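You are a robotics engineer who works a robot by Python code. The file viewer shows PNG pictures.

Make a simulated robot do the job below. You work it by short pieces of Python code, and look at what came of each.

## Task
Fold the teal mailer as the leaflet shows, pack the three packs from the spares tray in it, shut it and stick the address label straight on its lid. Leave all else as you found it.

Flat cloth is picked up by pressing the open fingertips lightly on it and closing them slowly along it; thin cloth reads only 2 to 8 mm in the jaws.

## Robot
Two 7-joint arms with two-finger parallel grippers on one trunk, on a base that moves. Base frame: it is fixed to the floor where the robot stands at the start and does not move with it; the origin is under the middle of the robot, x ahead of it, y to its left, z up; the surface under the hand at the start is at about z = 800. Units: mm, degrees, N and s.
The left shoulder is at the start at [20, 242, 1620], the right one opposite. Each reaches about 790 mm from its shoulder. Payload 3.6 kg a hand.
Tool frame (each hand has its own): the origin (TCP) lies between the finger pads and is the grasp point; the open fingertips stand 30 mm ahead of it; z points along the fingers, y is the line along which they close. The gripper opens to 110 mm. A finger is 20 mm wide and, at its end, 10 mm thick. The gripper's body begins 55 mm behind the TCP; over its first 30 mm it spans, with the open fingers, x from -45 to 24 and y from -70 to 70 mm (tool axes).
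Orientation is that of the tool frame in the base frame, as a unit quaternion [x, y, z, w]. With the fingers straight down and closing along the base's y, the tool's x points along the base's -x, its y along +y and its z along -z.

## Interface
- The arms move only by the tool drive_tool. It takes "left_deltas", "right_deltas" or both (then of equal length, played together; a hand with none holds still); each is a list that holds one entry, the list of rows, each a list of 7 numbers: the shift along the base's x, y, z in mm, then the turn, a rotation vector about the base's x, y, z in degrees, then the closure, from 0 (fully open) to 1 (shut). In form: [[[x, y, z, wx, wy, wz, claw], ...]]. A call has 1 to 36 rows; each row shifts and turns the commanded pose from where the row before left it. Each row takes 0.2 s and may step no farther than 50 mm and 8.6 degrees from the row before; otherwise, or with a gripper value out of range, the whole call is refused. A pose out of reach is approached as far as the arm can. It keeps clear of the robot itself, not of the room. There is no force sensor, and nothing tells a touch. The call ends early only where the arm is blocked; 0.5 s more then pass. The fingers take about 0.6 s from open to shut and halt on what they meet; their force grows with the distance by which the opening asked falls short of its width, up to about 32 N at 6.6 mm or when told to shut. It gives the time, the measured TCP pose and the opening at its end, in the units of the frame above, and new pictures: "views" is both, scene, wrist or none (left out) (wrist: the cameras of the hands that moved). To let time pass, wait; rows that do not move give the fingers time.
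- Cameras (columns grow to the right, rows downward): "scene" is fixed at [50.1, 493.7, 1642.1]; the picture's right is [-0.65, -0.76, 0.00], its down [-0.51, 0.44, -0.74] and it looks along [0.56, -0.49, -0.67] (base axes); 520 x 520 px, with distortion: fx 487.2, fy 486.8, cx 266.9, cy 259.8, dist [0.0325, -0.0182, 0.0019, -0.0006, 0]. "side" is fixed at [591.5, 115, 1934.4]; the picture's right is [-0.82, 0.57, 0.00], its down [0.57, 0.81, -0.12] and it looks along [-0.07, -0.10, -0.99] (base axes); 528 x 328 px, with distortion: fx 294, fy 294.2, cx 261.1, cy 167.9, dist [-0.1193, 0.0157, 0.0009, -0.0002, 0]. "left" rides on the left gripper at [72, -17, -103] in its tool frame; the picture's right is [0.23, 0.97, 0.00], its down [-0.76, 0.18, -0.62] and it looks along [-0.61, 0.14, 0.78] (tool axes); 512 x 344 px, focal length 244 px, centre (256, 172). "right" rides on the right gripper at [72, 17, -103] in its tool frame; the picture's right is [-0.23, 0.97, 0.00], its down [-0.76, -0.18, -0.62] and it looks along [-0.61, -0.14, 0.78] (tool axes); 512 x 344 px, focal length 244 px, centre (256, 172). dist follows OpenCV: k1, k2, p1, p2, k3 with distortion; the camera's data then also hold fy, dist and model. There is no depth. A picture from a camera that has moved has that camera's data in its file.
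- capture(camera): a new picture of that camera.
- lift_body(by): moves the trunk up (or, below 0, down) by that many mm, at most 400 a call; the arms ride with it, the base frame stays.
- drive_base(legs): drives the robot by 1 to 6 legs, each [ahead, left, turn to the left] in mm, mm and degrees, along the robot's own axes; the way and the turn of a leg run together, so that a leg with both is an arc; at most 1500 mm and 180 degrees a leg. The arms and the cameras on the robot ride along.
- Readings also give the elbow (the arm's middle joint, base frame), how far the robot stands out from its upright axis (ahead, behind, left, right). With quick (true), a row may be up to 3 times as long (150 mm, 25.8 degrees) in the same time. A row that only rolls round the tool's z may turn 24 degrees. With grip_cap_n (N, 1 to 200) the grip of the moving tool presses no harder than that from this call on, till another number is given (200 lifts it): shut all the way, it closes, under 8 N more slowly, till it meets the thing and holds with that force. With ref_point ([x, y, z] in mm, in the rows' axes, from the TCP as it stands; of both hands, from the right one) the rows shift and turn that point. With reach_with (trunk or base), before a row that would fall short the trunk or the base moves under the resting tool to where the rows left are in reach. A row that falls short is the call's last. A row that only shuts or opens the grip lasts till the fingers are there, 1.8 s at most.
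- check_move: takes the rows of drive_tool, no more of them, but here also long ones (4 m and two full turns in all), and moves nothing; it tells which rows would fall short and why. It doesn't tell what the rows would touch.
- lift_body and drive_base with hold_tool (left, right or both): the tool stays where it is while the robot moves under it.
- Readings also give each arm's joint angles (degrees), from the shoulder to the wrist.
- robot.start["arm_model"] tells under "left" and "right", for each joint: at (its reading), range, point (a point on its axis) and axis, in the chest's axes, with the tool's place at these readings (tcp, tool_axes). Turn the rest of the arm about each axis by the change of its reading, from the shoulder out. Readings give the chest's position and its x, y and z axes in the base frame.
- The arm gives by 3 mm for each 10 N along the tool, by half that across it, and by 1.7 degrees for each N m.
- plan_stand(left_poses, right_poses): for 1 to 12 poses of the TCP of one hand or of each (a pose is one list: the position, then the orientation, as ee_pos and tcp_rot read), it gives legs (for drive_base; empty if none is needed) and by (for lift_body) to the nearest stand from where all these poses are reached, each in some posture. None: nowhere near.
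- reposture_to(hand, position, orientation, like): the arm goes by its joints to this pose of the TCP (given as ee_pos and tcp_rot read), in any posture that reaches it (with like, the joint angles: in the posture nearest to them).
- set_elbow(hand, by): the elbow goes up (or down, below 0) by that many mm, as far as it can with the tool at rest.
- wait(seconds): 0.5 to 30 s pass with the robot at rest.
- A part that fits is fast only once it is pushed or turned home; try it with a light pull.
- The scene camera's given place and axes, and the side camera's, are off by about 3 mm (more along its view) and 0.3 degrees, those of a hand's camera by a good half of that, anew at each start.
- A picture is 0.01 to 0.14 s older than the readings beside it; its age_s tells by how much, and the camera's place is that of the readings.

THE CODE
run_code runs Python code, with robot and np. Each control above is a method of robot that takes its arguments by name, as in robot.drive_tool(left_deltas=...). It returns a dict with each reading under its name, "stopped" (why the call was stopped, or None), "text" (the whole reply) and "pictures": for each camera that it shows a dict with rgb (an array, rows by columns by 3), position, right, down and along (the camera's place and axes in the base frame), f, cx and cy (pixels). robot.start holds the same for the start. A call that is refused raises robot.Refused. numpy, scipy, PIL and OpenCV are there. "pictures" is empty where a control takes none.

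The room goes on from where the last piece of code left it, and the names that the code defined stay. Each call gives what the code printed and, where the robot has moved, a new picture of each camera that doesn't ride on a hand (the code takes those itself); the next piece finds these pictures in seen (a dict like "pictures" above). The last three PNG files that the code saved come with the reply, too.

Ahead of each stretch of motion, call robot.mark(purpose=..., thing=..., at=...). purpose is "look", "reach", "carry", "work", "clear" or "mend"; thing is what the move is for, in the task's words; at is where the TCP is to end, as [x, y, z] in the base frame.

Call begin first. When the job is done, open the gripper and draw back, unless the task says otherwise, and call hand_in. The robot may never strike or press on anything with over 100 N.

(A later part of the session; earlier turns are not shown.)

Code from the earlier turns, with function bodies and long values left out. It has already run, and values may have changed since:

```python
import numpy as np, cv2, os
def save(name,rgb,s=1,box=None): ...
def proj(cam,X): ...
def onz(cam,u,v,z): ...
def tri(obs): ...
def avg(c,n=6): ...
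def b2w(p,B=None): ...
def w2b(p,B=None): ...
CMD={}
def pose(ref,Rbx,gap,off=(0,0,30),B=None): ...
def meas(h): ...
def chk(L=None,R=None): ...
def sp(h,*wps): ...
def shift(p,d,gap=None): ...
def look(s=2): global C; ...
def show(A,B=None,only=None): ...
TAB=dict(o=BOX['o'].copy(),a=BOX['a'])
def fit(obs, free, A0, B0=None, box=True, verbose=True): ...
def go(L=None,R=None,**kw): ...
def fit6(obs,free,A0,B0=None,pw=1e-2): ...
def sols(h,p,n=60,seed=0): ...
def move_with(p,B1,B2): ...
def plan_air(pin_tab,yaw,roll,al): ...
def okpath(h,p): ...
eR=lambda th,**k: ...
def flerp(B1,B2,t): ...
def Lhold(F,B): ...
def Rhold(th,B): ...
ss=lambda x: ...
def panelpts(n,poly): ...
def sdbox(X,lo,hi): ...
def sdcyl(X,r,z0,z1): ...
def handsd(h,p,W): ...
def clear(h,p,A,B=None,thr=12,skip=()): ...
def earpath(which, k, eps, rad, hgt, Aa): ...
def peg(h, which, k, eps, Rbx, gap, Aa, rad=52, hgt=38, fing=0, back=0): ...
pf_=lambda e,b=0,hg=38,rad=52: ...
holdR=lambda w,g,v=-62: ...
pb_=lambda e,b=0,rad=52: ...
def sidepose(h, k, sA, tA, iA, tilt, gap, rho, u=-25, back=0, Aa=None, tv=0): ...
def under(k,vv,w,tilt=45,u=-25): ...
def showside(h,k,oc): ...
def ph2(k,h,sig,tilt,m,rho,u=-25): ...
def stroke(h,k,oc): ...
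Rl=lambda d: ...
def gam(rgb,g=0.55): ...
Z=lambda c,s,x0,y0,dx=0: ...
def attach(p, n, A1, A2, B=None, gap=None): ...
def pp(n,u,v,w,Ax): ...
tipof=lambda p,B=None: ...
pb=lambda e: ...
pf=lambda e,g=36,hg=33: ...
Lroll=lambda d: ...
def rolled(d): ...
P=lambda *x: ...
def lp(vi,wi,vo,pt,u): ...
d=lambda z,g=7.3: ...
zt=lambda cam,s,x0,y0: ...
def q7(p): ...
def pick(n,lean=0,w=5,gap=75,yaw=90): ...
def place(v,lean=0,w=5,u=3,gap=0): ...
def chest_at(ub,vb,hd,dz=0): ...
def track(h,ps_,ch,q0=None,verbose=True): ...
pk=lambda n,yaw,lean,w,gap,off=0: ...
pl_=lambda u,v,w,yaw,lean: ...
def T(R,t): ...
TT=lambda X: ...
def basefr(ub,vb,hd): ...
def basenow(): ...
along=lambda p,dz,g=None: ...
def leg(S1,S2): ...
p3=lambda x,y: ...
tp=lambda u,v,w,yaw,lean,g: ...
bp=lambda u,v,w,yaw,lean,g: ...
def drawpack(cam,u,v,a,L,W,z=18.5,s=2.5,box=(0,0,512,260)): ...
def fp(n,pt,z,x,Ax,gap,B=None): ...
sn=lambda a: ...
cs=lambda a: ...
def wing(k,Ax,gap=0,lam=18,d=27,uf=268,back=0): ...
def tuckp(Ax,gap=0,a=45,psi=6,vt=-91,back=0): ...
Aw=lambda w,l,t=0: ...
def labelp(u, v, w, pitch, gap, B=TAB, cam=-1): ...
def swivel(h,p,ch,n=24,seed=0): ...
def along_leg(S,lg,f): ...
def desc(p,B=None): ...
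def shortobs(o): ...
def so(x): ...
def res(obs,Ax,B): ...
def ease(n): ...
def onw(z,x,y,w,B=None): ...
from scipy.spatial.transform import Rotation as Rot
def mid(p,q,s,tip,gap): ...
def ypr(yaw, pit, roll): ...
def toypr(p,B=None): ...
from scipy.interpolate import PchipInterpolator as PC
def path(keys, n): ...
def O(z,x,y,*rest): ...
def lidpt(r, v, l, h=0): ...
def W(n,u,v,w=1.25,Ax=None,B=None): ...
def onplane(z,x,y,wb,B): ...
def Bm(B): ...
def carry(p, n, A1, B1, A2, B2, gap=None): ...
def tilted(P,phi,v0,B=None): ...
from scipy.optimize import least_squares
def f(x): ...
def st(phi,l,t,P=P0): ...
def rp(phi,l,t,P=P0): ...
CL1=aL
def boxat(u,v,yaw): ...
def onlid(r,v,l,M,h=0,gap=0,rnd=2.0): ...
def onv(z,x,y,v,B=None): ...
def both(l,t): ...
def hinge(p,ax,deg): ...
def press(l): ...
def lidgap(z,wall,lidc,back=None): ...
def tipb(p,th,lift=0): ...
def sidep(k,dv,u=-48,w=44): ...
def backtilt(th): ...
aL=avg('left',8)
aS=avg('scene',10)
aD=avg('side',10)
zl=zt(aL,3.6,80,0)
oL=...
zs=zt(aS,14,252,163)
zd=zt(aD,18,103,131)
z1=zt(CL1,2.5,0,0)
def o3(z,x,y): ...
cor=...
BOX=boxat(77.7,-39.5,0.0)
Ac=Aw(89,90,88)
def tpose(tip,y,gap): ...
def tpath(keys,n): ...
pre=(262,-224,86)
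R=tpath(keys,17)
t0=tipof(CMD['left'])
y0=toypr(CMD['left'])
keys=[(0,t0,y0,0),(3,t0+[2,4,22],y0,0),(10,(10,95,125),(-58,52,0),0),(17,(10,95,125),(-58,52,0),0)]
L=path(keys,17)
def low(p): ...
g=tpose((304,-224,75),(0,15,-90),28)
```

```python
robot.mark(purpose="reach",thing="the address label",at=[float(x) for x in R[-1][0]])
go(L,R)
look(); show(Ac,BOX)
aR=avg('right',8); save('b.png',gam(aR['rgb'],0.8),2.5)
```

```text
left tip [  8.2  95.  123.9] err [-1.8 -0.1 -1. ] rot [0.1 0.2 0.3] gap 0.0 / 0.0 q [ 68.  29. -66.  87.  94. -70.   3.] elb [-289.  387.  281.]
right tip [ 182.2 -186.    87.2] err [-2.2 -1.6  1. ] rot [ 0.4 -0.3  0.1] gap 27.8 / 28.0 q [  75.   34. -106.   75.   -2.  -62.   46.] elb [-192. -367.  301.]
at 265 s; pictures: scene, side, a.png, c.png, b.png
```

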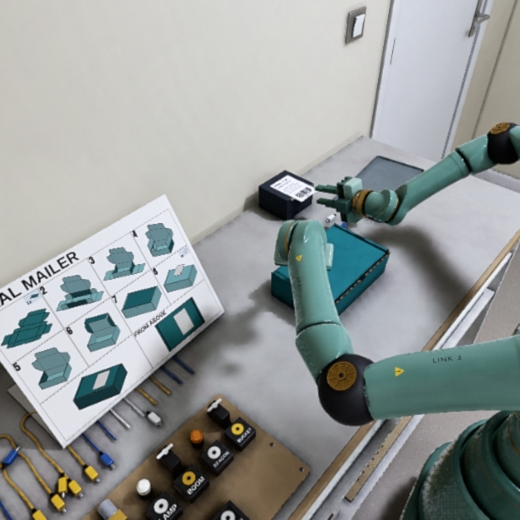

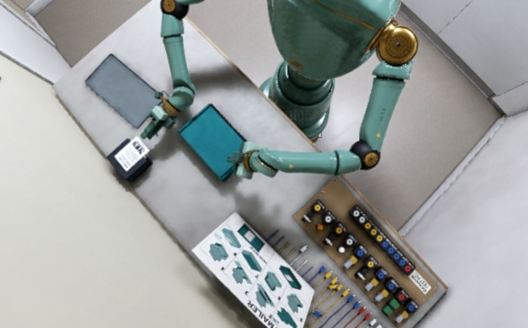

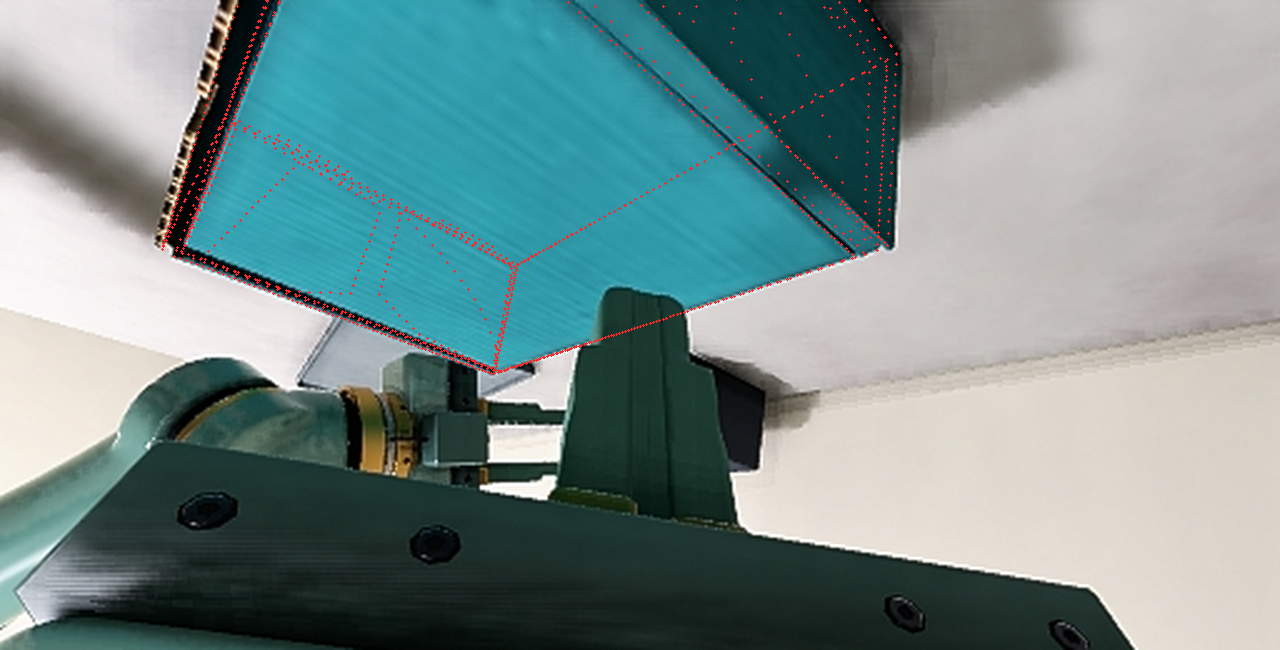

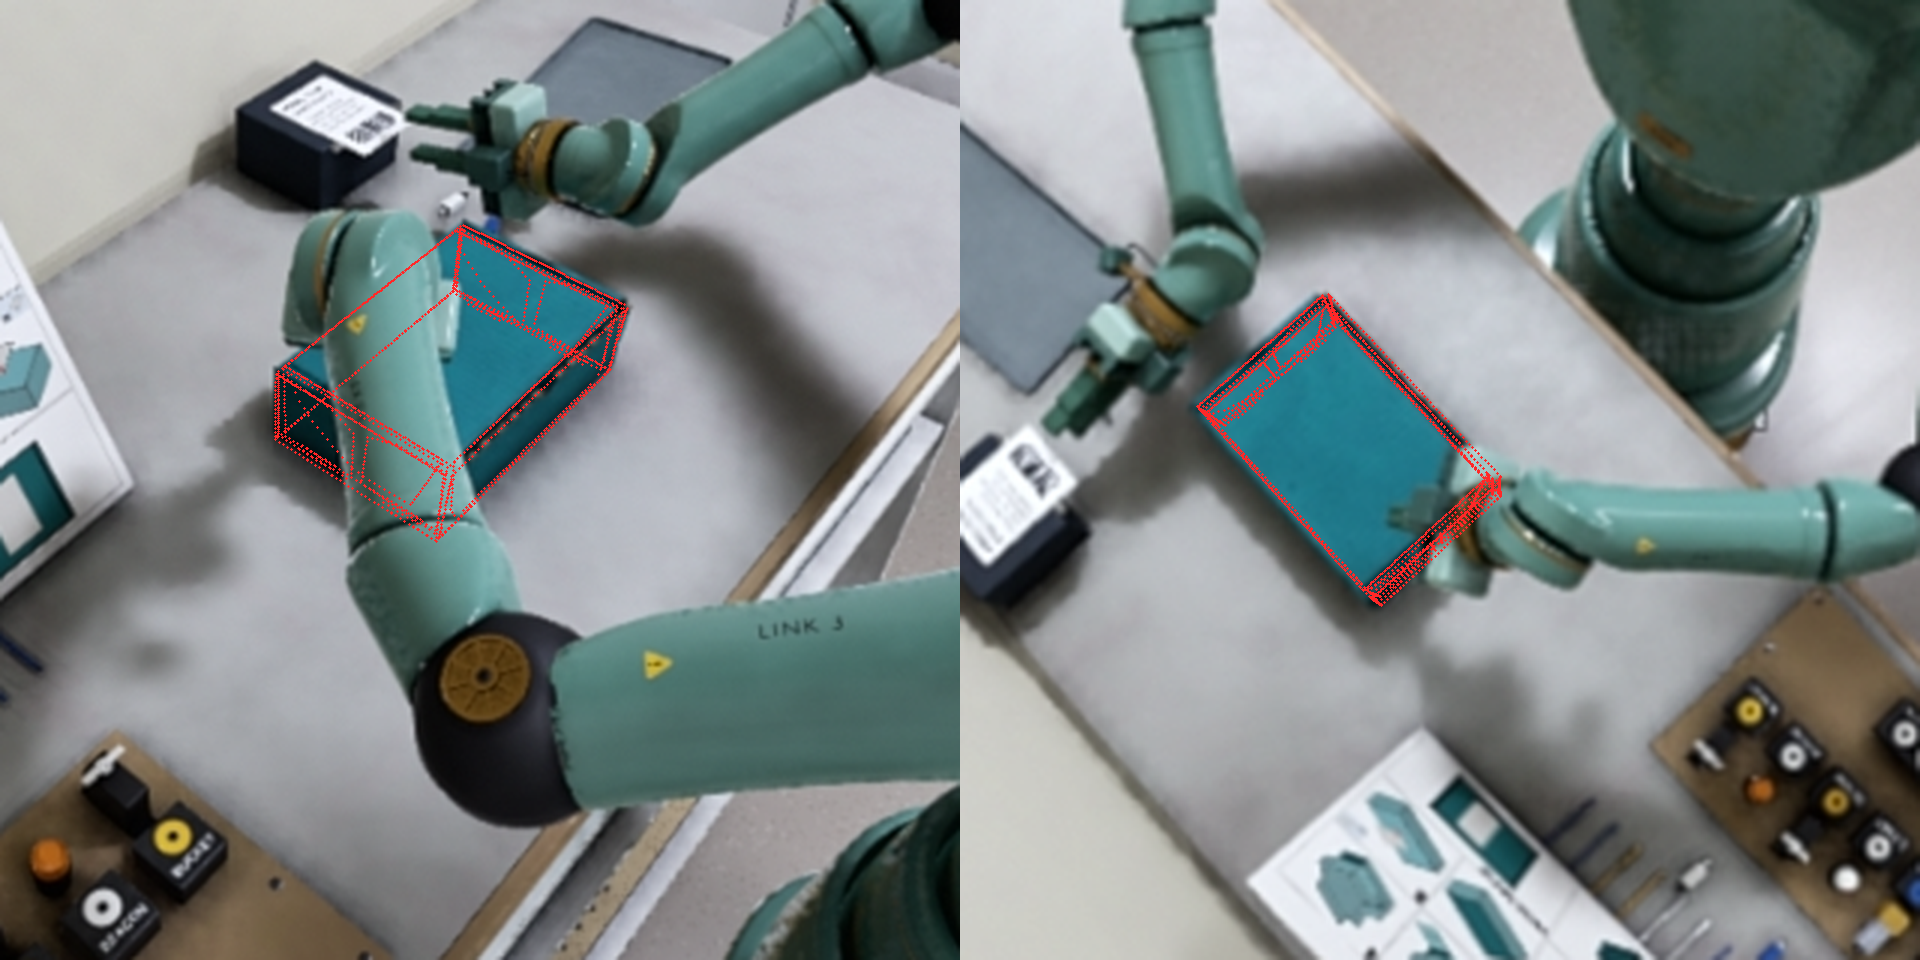

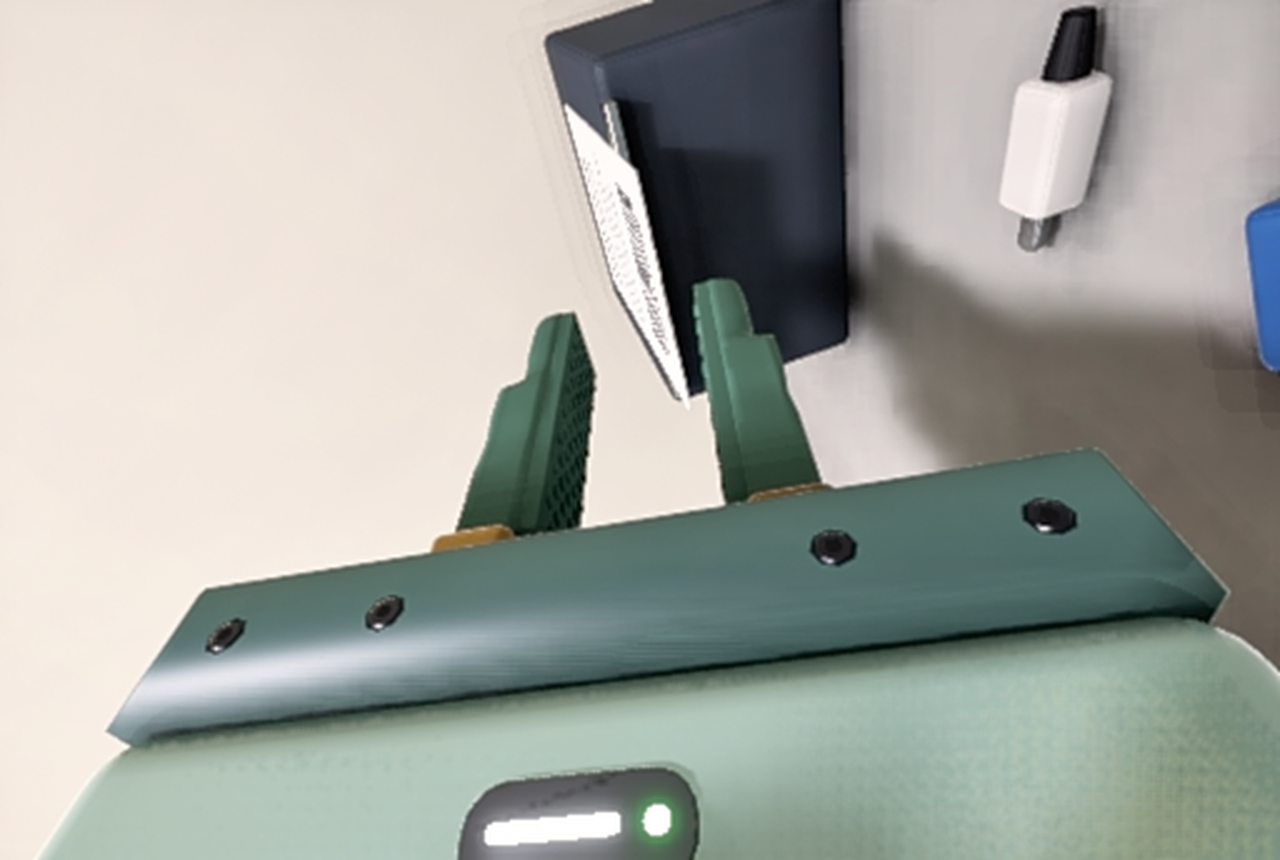

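```python
save('a.png',gam(aR['rgb'],0.7),6,(205,5,355,175))
zr=zt(aR,2.5,0,0)
def onu(z,x,y,u):
    o=z(x,y); cam=o[0]; px=np.ravel(o[1:])
    c=np.array(cam['position'],float); d=np.array(cam['along'])+np.array(cam['right'])*(px[0]-cam['cx'])/cam['f']+np.array(cam['down'])*(px[1]-cam['cy'])/cam['f']
    a=TT(c); dd=TT(c+d)-a
    return a+dd*(u-a[0])/dd[0]
for u in (280,284,288): print(u,'front right',onu(zr,637,171,u),'front left',onu(zr,689,409,u))
print('back right',onu(zr,565,104,401),'back left',onu(zr,614,286,401))
print('roller',onu(zr,610,102,313))
print('disp bottom',TT(onz(aR,846/2.5,340/2.5,800)),TT(onz(aR,843/2.5,20/2.5,800)))
print('tip',tipof(meas('right'),TAB),tipof(CMD['right'],TAB))
```

```text
280 front right [ 280.   -252.26   73.94] front left [ 280.  -183.5   85.4]
284 front right [ 284.   -251.06   73.14] front left [ 284.  -180.5   84.9]
288 front right [ 288.   -249.86   72.34] front left [ 288.  -177.5   84.4]
back right [ 401.   -273.21   79.61] back left [ 401.   -176.41   74.08]
roller [ 313.   -264.32   70.72]
disp bottom [ 320.5 -156.6    0. ] [ 316.4 -266.9    0. ]
tip [ 259.9 -225.5   87.2] [ 262. -224.   86.]
at 265 s; pictures: a.png
```

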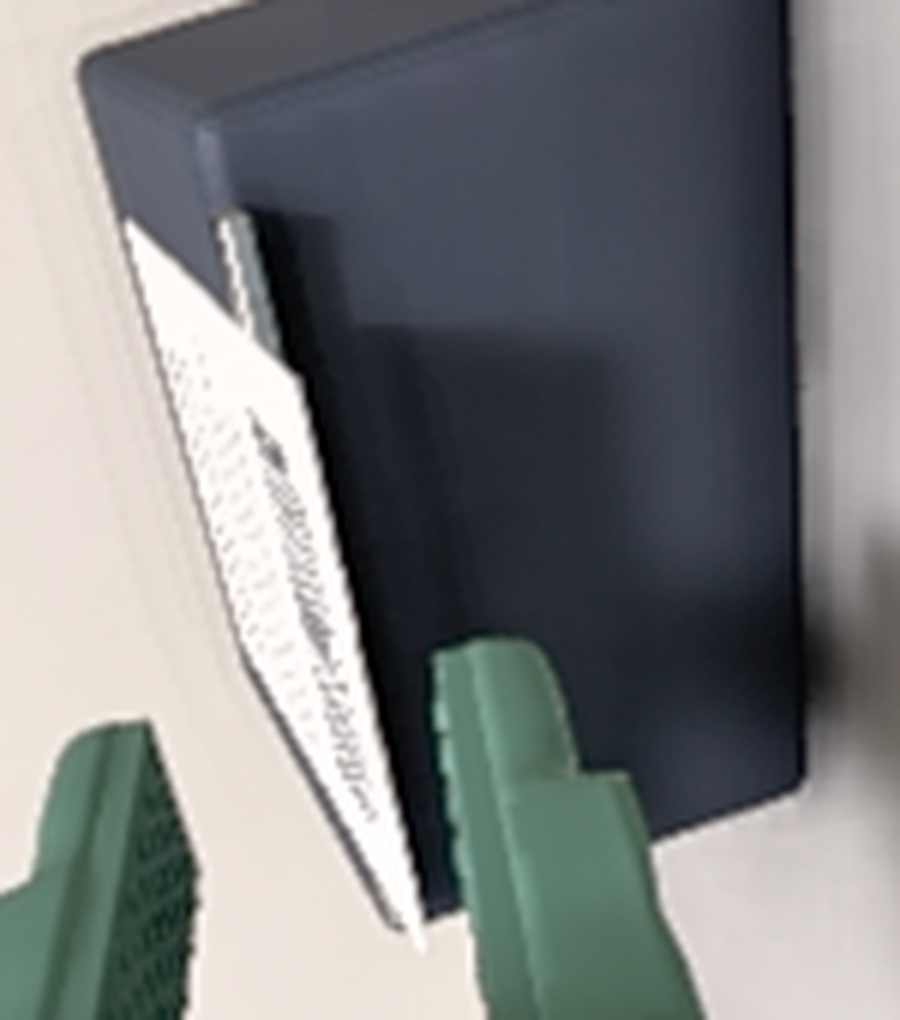

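```python
from PIL import Image, ImageDraw
LAB=np.array([[284,-265,72.7],[285,-187,72.5],[401.4,-186.4,73.3],[401.7,-267.5,73]])
def drawpoly(cam,polys,name,s=2.5,box=None,g=0.8):
    box=box or (0,0,cam['rgb'].shape[1],cam['rgb'].shape[0])
    im=Image.fromarray(np.clip(gam(cam['rgb'],g),0,255).astype('uint8')).crop(box).resize((int((box[2]-box[0])*s),int((box[3]-box[1])*s)),Image.BICUBIC); d=ImageDraw.Draw(im)
    for P in polys:
        P=np.array(P); 
        for a,b in zip(P,np.roll(P,-1,0)):
            for t in np.linspace(0,1,25):
                q=np.ravel(proj(cam,a+(b-a)*t))[:2]; x,y=(q[0]-box[0]+.5)*s,(q[1]-box[1]+.5)*s; d.ellipse([x-1,y-1,x+1,y+1],fill=(255,0,0))
    im.save(name)
LW=[b2w(p,TAB) for p in LAB]
print([np.round(np.ravel(proj(aR,p))[:2]*2.5) for p in LW]); print(TT(np.array(aR['position'])), aR['f'],aR['cx'],aR['cy'])
DW=[b2w(p,TAB) for p in [(317,-165,0),(317,-283,0),(317,-283,73),(317,-165,73)]]
drawpoly(aR,[LW,DW],'a.png',5,(200,0,360,180))
```

```text
[array([633., 123.]), array([692., 383.]), array([612., 261.]), array([558.,  67.])]
[ 127.2 -298.1  104.5] 244.2 256.0 172.0
at 265 s; pictures: a.png
```

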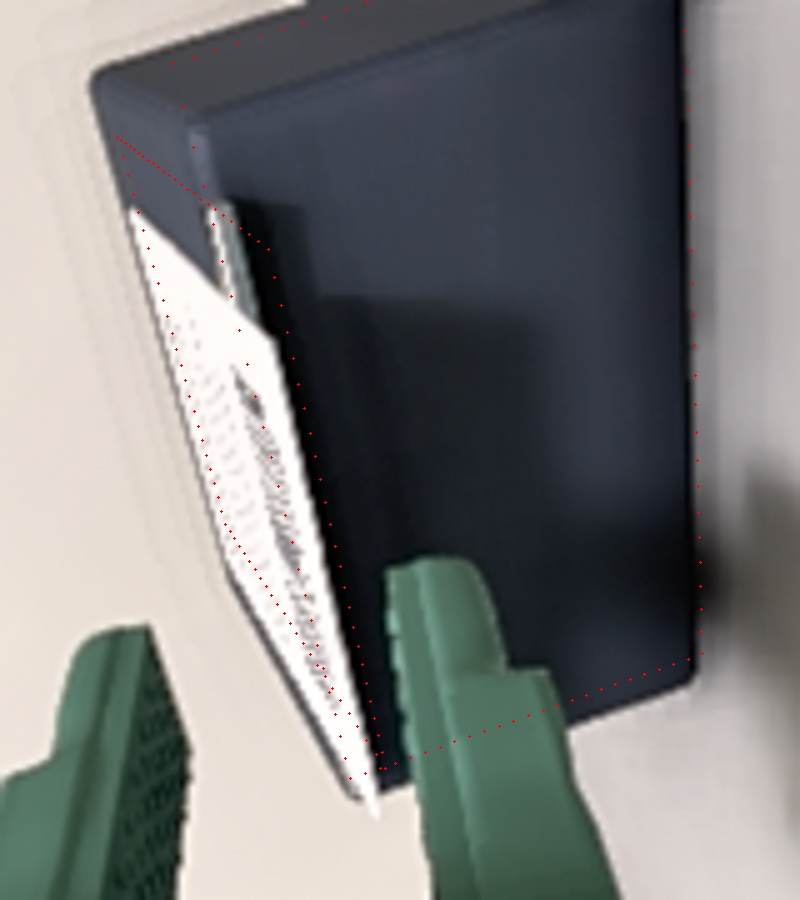

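```python
zr=zt(aR,6,205,5)
cs_=[(302,378),(423,952),(243,655),(127,217)]
px=[np.ravel(zr(*c)[1:]) for c in cs_]
def labc(u,v,w,yaw,Lg=117,Wd=79.5):
    Rz=Rot.from_euler('z',yaw,degrees=True)
    return [b2w(np.array([u,v,w])+Rz.apply([a,b,0]),TAB) for a,b in ((0,-Wd/2),(0,Wd/2),(Lg,Wd/2),(Lg,-Wd/2))]
def f(x): return np.ravel([np.ravel(proj(aR,p))[:2]-q for p,q in zip(labc(*x),px)])
s=least_squares(f,[284,-226,73,0]); print(s.x,s.fun)
def f2(x): return np.ravel([np.ravel(proj(aR,p))[:2]-q for p,q in zip(labc(x[0],x[1],x[2],x[3],x[4],78),px)])
s=least_squares(f2,[284,-226,73,0,117]); print(s.x,s.fun)
print('dispenser foot',w2b(onz(aR,*np.ravel(zr(803,785)[1:]),800),TAB),w2b(onz(aR,*np.ravel(zr(788,20)[1:]),800),TAB))
for w in (72,74): print('roller end',w2b(onz(aR,*np.ravel(zr(232,212)[1:]),800+w),TAB),'top front right corner',w2b(onz(aR,*np.ravel(zr(205,118)[1:]),800+w),TAB))
# where the fingertips show, against where they should
m=meas('right')
for y in (-14,14): print(y,np.ravel(proj(aR,m[0]+m[1]@np.array([10,y,30.])))[:2],np.ravel(proj(aR,m[0]+m[1]@np.array([-10,y,30.])))[:2])
print('seen',np.ravel(zr(148,722)[1:]),np.ravel(zr(197,865)[1:]),np.ravel(zr(432,652)[1:]))
```

```text
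[ 289.   -213.87   73.99   -0.29] [-1.15  0.01  1.1   0.45  0.69 -1.58 -0.07  0.77]
[ 285.6  -215.63   74.86   -1.12  108.35] [-1.31  0.23  0.64  0.27  1.23 -0.86  0.26  0.03]
dispenser foot [ 320.38 -157.33    0.  ] [ 318.16 -266.87    0.  ]
roller end [ 313.89 -266.33   72.  ] top front right corner [ 316.51 -275.76   72.  ]
roller end [ 302.4  -268.29   74.  ] top front right corner [ 304.86 -277.14   74.  ]
-14 [229.29 121.59] [238.34 148.96]
14 [275.42 111.6 ] [281.06 140.44]
seen [229.25 124.92] [237.42 148.75] [276.58 113.25]
at 265 s; pictures: none, as the robot has not moved
```

```python
g=tpose((307,-215,75),(-0.4,15,-90),24)
print(low(g),clear('right',g,Ac,boxat(77.7,-37,0),25))
R=sp('right',(g,4))+[g,tpose((307,-215,75),(-0.4,15,-90),0)]
robot.mark(purpose="reach",thing="the address label",at=[float(x) for x in g[0]])
go(None,R)
aR=avg('right',6); aS=avg('scene',8)
save('a.png',gam(aR['rgb'],0.7),4,(150,0,450,200)); save('b.png',gam(aS['rgb'],0.7),10,(252,160,362,235))
```

```text
(array([ 207.1, -169.3,   29.4]), array([ 173.6, -286.1,   93. ])) mot/B:18 mot/eBR:19 mot/lid:23 wr/lid:24 mot/wR:24 wr/wR:24 mot/sR:16 wr/sR:17 mot/tR:17 wr/tR:17 mot/iR:21 wr/iR:22
right tip [ 227.9 -176.6   80.9] err [-1.6 -1.2  5.1] rot [ 0.2 -1.6  0.2] gap 2.3 / 0.0 q [  74.   25. -105.   57.   -6.  -51.   46.] elb [-181. -322.  287.]
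at 267 s; pictures: scene, side, a.png, b.png
```

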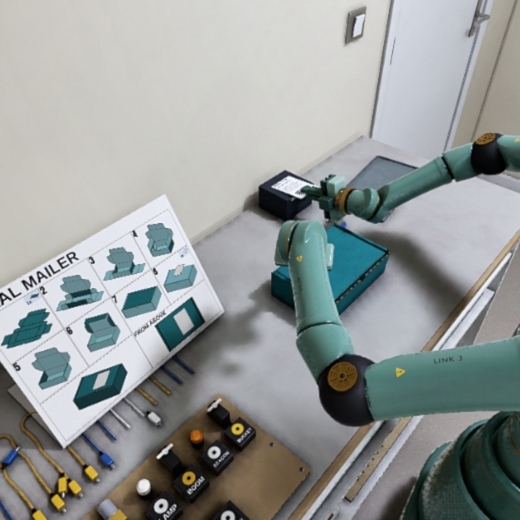

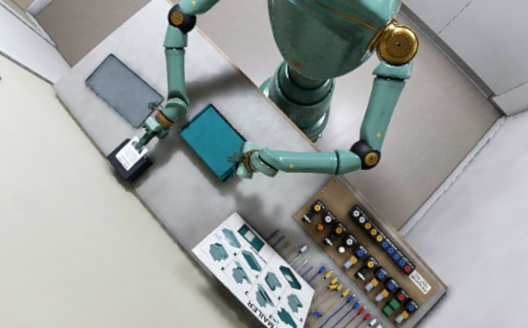

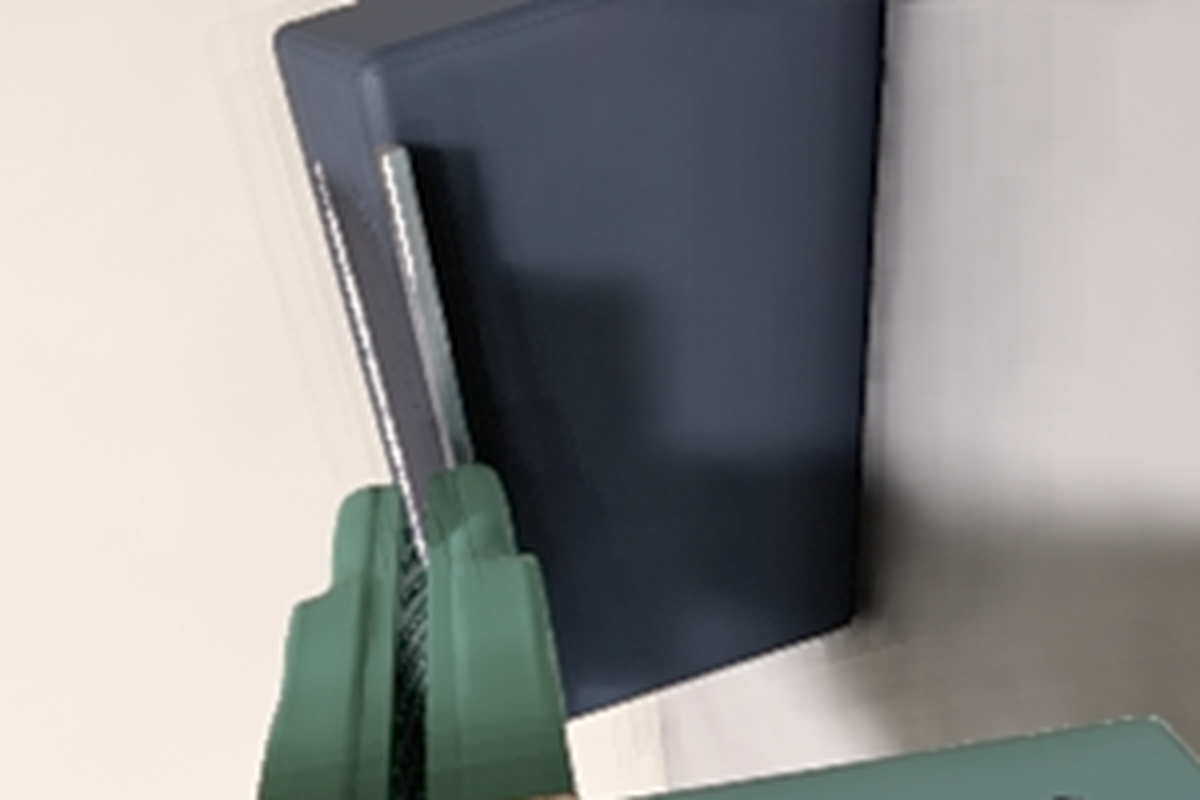

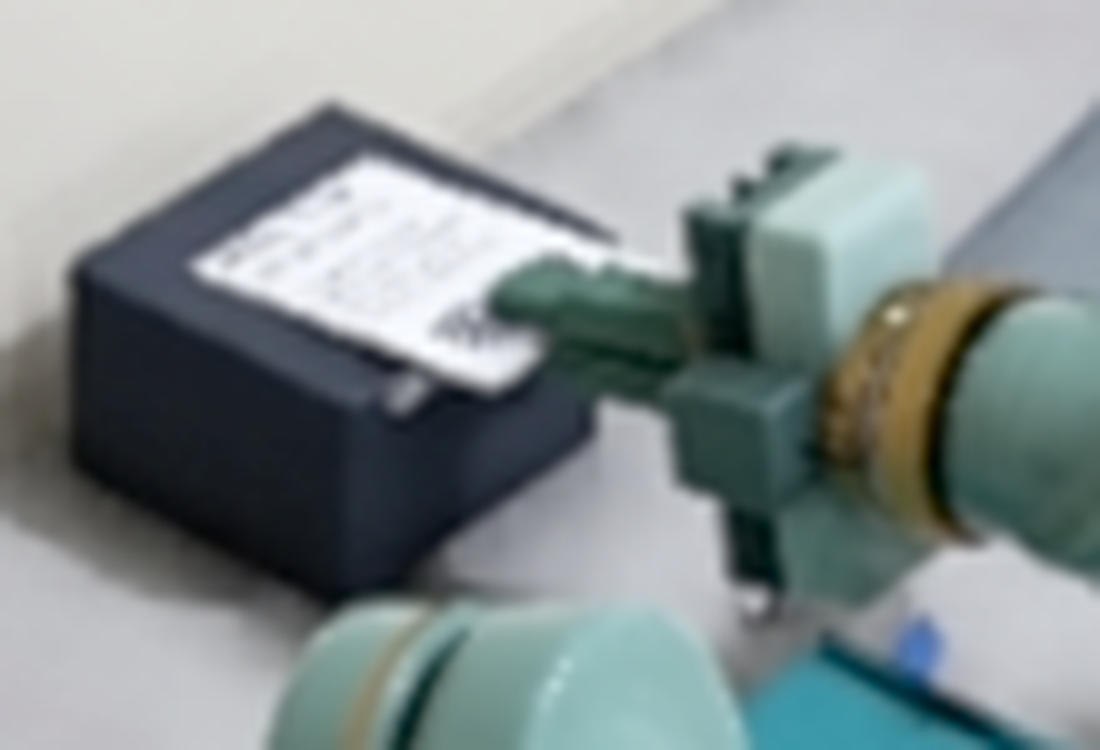

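```python
BR_=boxat(77.7,-36.5,0.0)   # the box as the right hand sees it
tgt=w2b(b2w([-39,-18,75+17+22],BR_),TAB); print(tgt)
keys=[(0,(307,-215,75),(-0.4,15,-90),0),(2,(310,-215,102),(-0.4,15,-90),0),(4,(298,-211,130),(-0.4,15,-90),0),(9,(180,-150,146),(0,14,-90),0),(13,(75,-80,141),(0,12,-90),0),(15,(46,-59,130),(0,11,-90),0),(17,tgt,(0,10,-90),0)]
R=tpath(keys,17)
for r in R: print(tipof(r,TAB),low(r)[0],clear('right',r,Ac,BR_,25))
chk(None,R+[shift(R[-1],[0,0,-22]),shift(R[-1],[-30,0,-18]),shift(R[-1],[-55,-20,-10])])
```

```text
[ 38.7 -54.5 114. ]
[ 309.6 -215.    88.4] [ 209.7 -169.3   42.8] 
[ 310. -215.  102.] [ 210.1 -169.3   56.4] 
[ 306.2 -213.8  118. ] [ 206.3 -168.1   72.4] 
[ 298. -211.  130.] [ 198.1 -165.3   84.4] 
[ 284.1 -205.   135.3] [ 184.2 -159.4   89.6] 
[ 262.1 -194.2  139.8] [ 162.2 -148.8   93.8] bar/B:23 bar/eBR:25 bar/sR:22 bar/tR:22
[ 235.2 -180.4  143.1] [ 135.5 -135.2   96.7] bar/eBR:25 bar/lid:23 bar/wR:23 bar/sR:22 bar/tR:22 bar/iR:22
[ 206.8 -165.1  145.3] [ 107.2 -120.    98.4] bar/lid:23 bar/wR:23 bar/sR:24 bar/tR:24 bar/iR:24
[ 180. -150.  146.] [  80.6 -105.    98.6] bar/lid:24 bar/wR:24 bar/sR:24 bar/tR:24 bar/iR:24
[ 153.  -133.3  145.6] [ 53.9 -88.3  97.6] bar/lid:23 bar/wR:23 bar/sR:23 bar/tR:23 bar/iR:23
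[ 124.1 -114.1  144.6] [ 25.4 -69.1  95.7] bar/lid:21 bar/wR:23 bar/tR:25 bar/iR:25
[ 96.9 -95.4 143. ] [ -1.3 -50.4  93.1] bar/F:19 bar/lid:18 bar/tuck:18
[ 75. -80. 141.] [-22.7 -35.   90.2] bar/F:23
[ 57.4 -67.2 136.6] [-39.8 -22.2  84.9] 
[ 46. -59. 130.] [-50.8 -14.   77.5] 
[ 40.9 -55.8 122.7] [-55.4 -10.8  69.3] 
[ 38.7 -54.5 114. ] [-57.2  -9.5  59.8] 
right 20 max step 34.7 0.6
every row is in reach
at 267 s; pictures: scene, side
```

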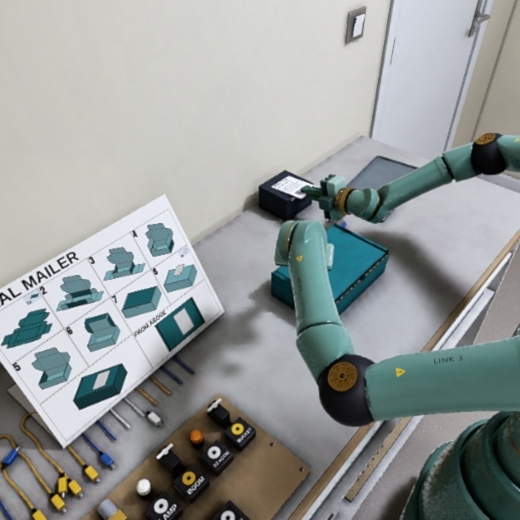

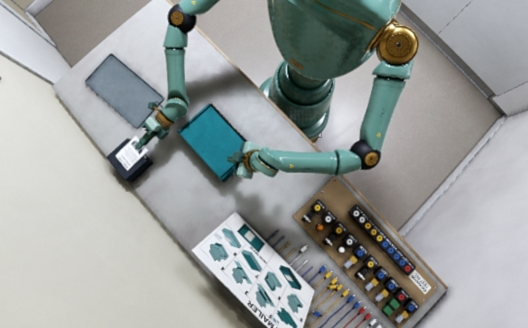

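```python
robot.mark(purpose="carry",thing="the address label",at=[float(x) for x in R[-1][0]])
Rall=R
go(None,Rall[:3])
aR=avg('right',4); aS=avg('scene',6)
save('a.png',gam(aR['rgb'],0.7),4,(150,0,450,200)); save('b.png',gam(aS['rgb'],0.7),10,(252,150,362,235))
```

```text
right tip [ 229.4 -176.6  117.3] err [ 1.  -2.5 -0.7] rot [0.2 0.1 0.2] gap 0.1 / 0.0 q [  79.   29. -106.   65.    3.  -54.   40.] elb [-175. -341.  315.]
at 268 s; pictures: scene, side, a.png, b.png
```

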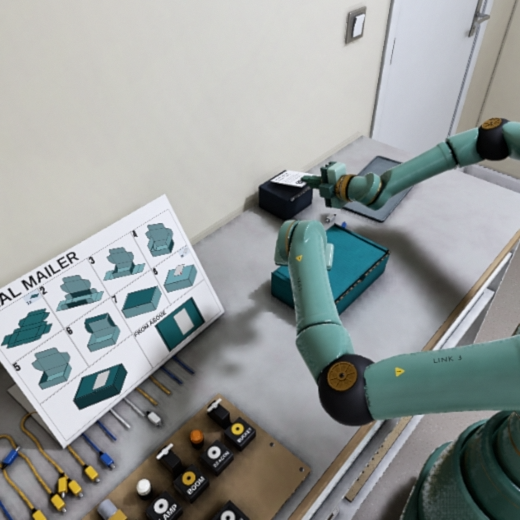

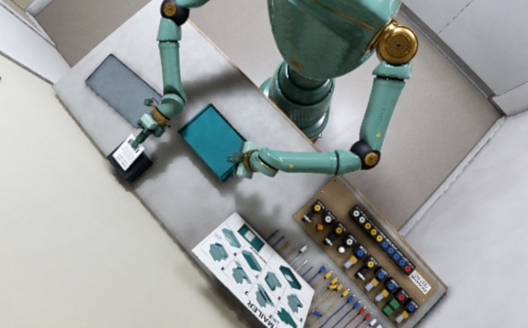

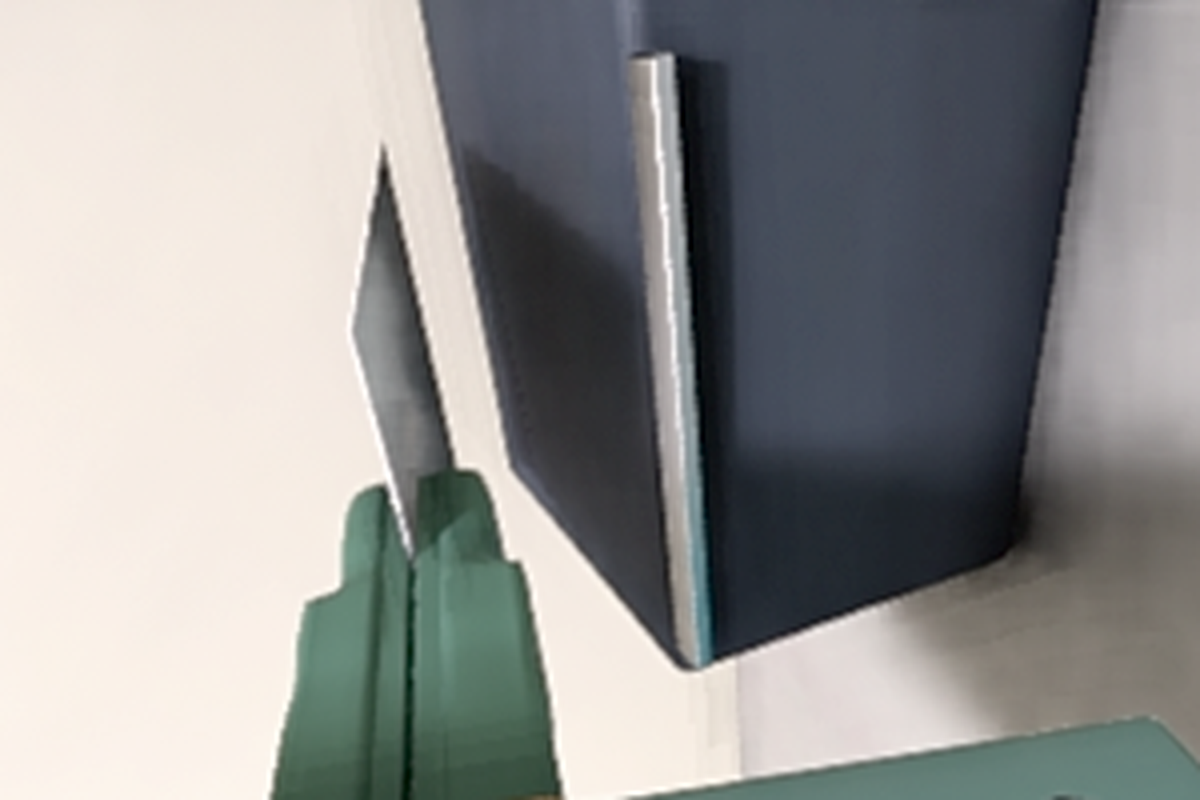

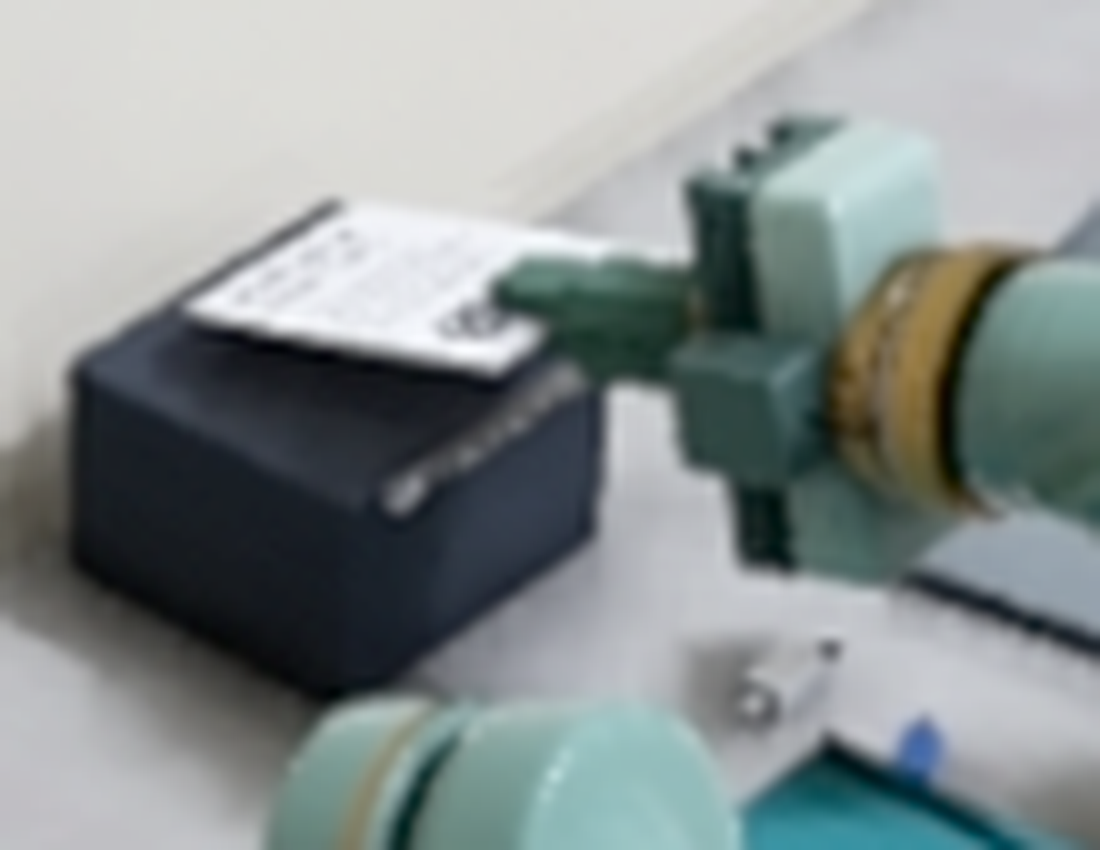

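```python
go(None,Rall[3:])
aR=avg('right',6); aL=avg('left',6); aD=avg('side',10); aS=avg('scene',6)
save('a.png',gam(aL['rgb'],0.7),3.6,(20,0,400,220)); save('b.png',gam(aR['rgb'],0.7),4,(130,0,450,220)); save('c.png',gam(aD['rgb'],0.7),11,(170,85,270,190))
```

```text
right tip [-39.1 -16.2 114.3] err [-0.1 -1.3  0.3] rot [-0.1  0.1  0.1] gap 0.1 / 0.0 q [  56.   20.  -97.  107.   10. -122.   51.] elb [-226. -299.  207.]
at 271 s; pictures: scene, side, a.png, b.png, c.png
```

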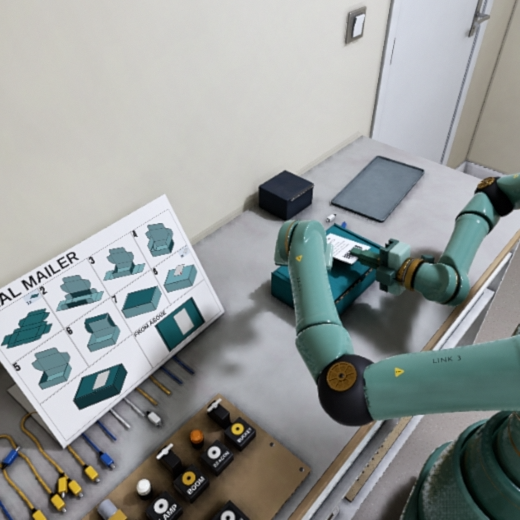

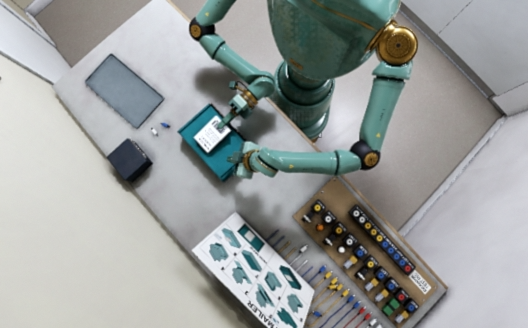

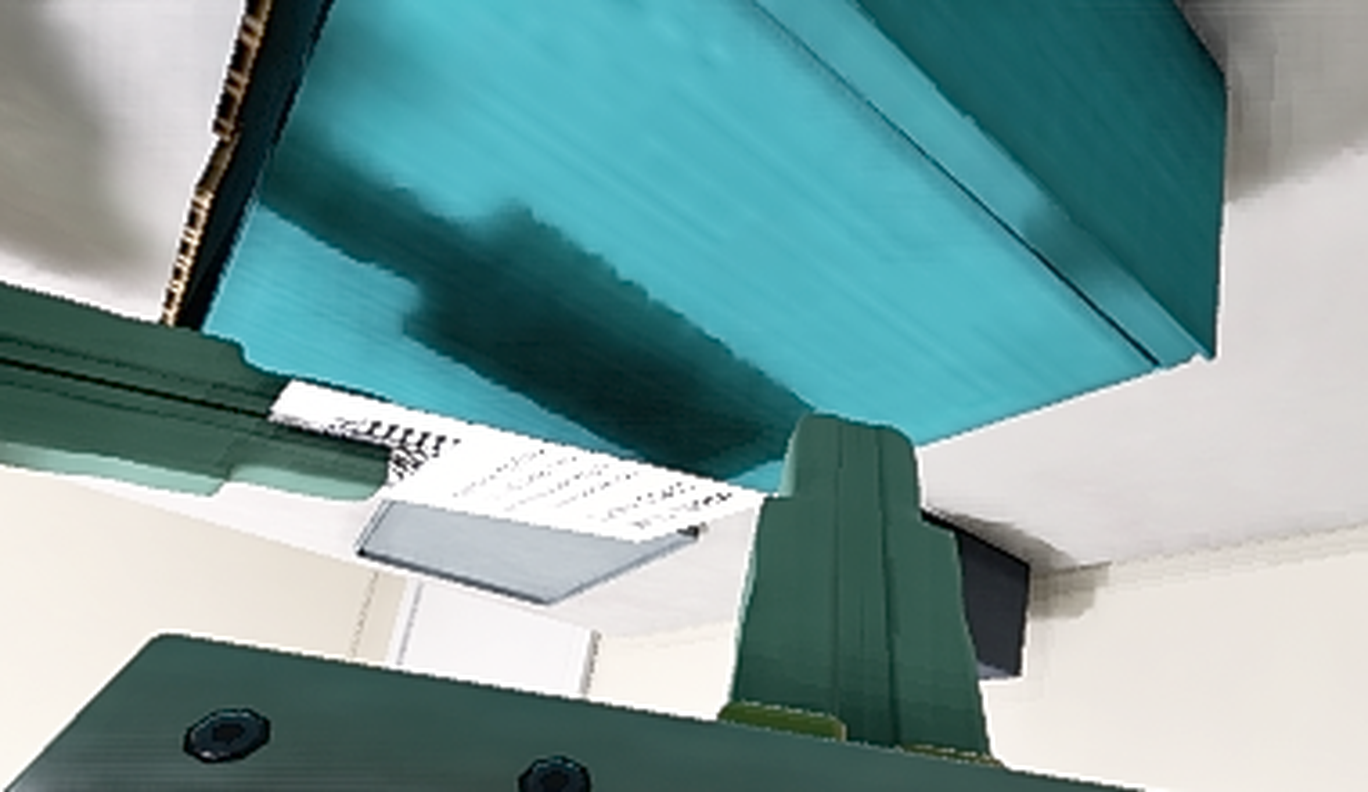

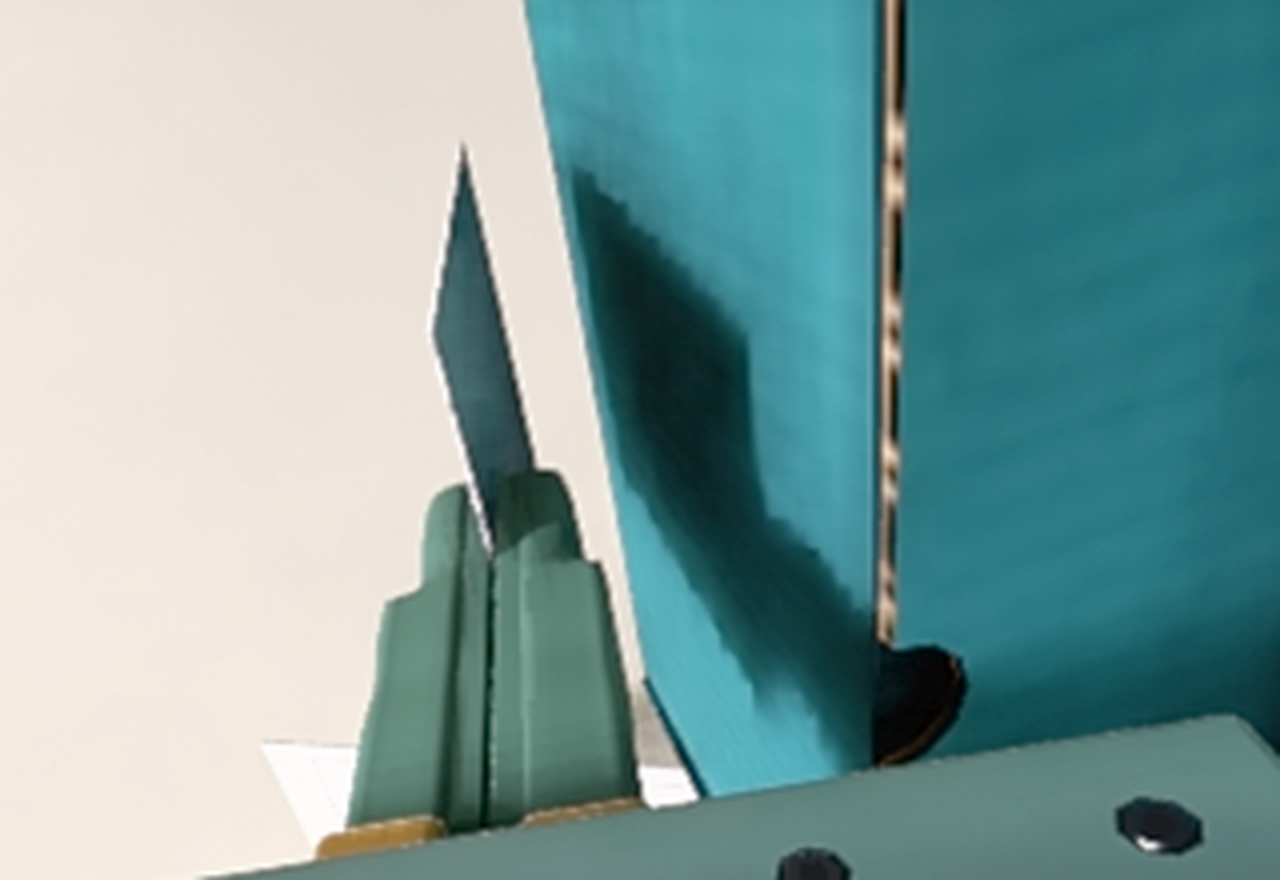

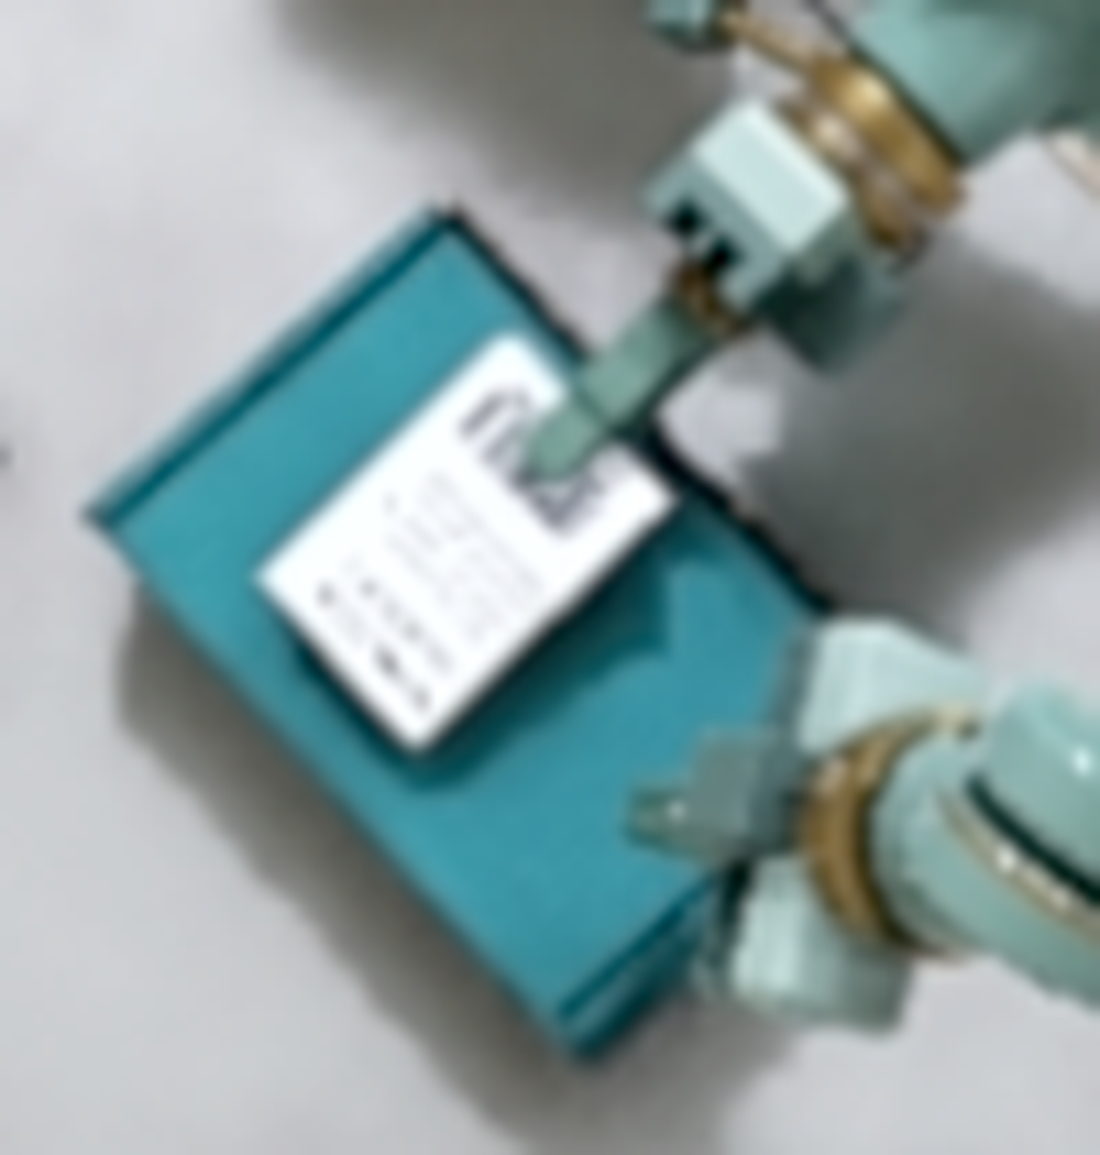

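```python
zd=zt(aD,11,170,85); zl=zt(aL,3.6,20,0); zr=zt(aR,4,130,0)
oD=[O(zd,83,513,'sR',78.5,-196,0),O(zd,437,203,'sR',-78.5,-196,0),O(zd,570,1055,'sL',78.5,196,0)]
fD=fit(oD,[],Ac,BOX)
P=[onw(zd,x,y,w,fD[0]) for x,y,w in ((510,330,116.5),(682,497,116.5),(418,757,96),(251,577,96))]
print(np.array(P)); P=np.array(P)
print('centre',P.mean(0),'yaw',[np.degrees(np.arctan2(*(P[j]-P[i])[[1,0]])) for i,j in ((0,3),(1,2))],[np.degrees(np.arctan2(*(P[j]-P[i])[[1,0]]))-90 for i,j in ((0,1),(3,2))])
# label in the tool frame, from the right hand's own camera
m=meas('right')
def intool(x,y):
    px=np.ravel(zr(x,y)[1:]); c=np.array(aR['position']); d=np.array(aR['along'])+np.array(aR['right'])*(px[0]-aR['cx'])/aR['f']+np.array(aR['down'])*(px[1]-aR['cy'])/aR['f']
    a=m[1].T@(c-m[0]); dd=m[1].T@d; return a,dd
for nm,xy in (('far right',(463,143)),('near right',(435,335)),('near edge at finger',(493,553)),('far edge',(535,468))):
    a,dd=intool(*xy); print(nm,a+dd*(0-a[1])/dd[1])
# left camera
fL=fit6([O(zl,1215,357,'sL',78.5,196,0),O(zl,1228,80,'sL',78.5,122,0),O(zl,1158,366,'lid',151,112.5,0),O(zl,205,183,'F',-151.3,-13,1.2),O(zl,222,130,'F',-151.3,13,1.2)],[],Ac,BOX)
for nm,x,y,w in (('near left',292,382,116.5),('far right',635,545,96),('left edge',765,492,97)): print(nm,onw(zl,x,y,w,BOX))
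```

```text
box in table frame [ 82.1 -40.9] yaw -0.42 {} res mm [[1.7, -0.2], [-0.7, 2.2], [-0.6, -1.4]]
[[-65.31 -59.55 116.5 ]
 [-69.43  20.81 116.5 ]
 [ 50.18  21.88  96.  ]
 [ 51.52 -61.48  96.  ]]
centre [ -8.26 -19.59 106.25] yaw [np.float64(-0.9473729137971123), np.float64(0.5124478081859823)] [np.float64(2.935301499153539), np.float64(0.9226184740234942)]
far right [ 34.65   0.   140.46]
near right [33.05  0.   19.44]
near edge at finger [ 2.06  0.   16.81]
far edge [-39.67   0.   128.21]
o [ 78.5 -39.4   0.4] yaw,roll,pitch [0.3 0.7 1.8] {} res [[-0.6, -0.4], [-0.5, -0.8], [0.9, 2.0], [0.0, 0.9], [0.2, -1.4]]
near left [-62.91  19.91 116.5 ]
far right [ 50.37 -63.38  96.  ]
left edge [43.33 19.9  97.  ]
at 271 s; pictures: none, as the robot has not moved
```

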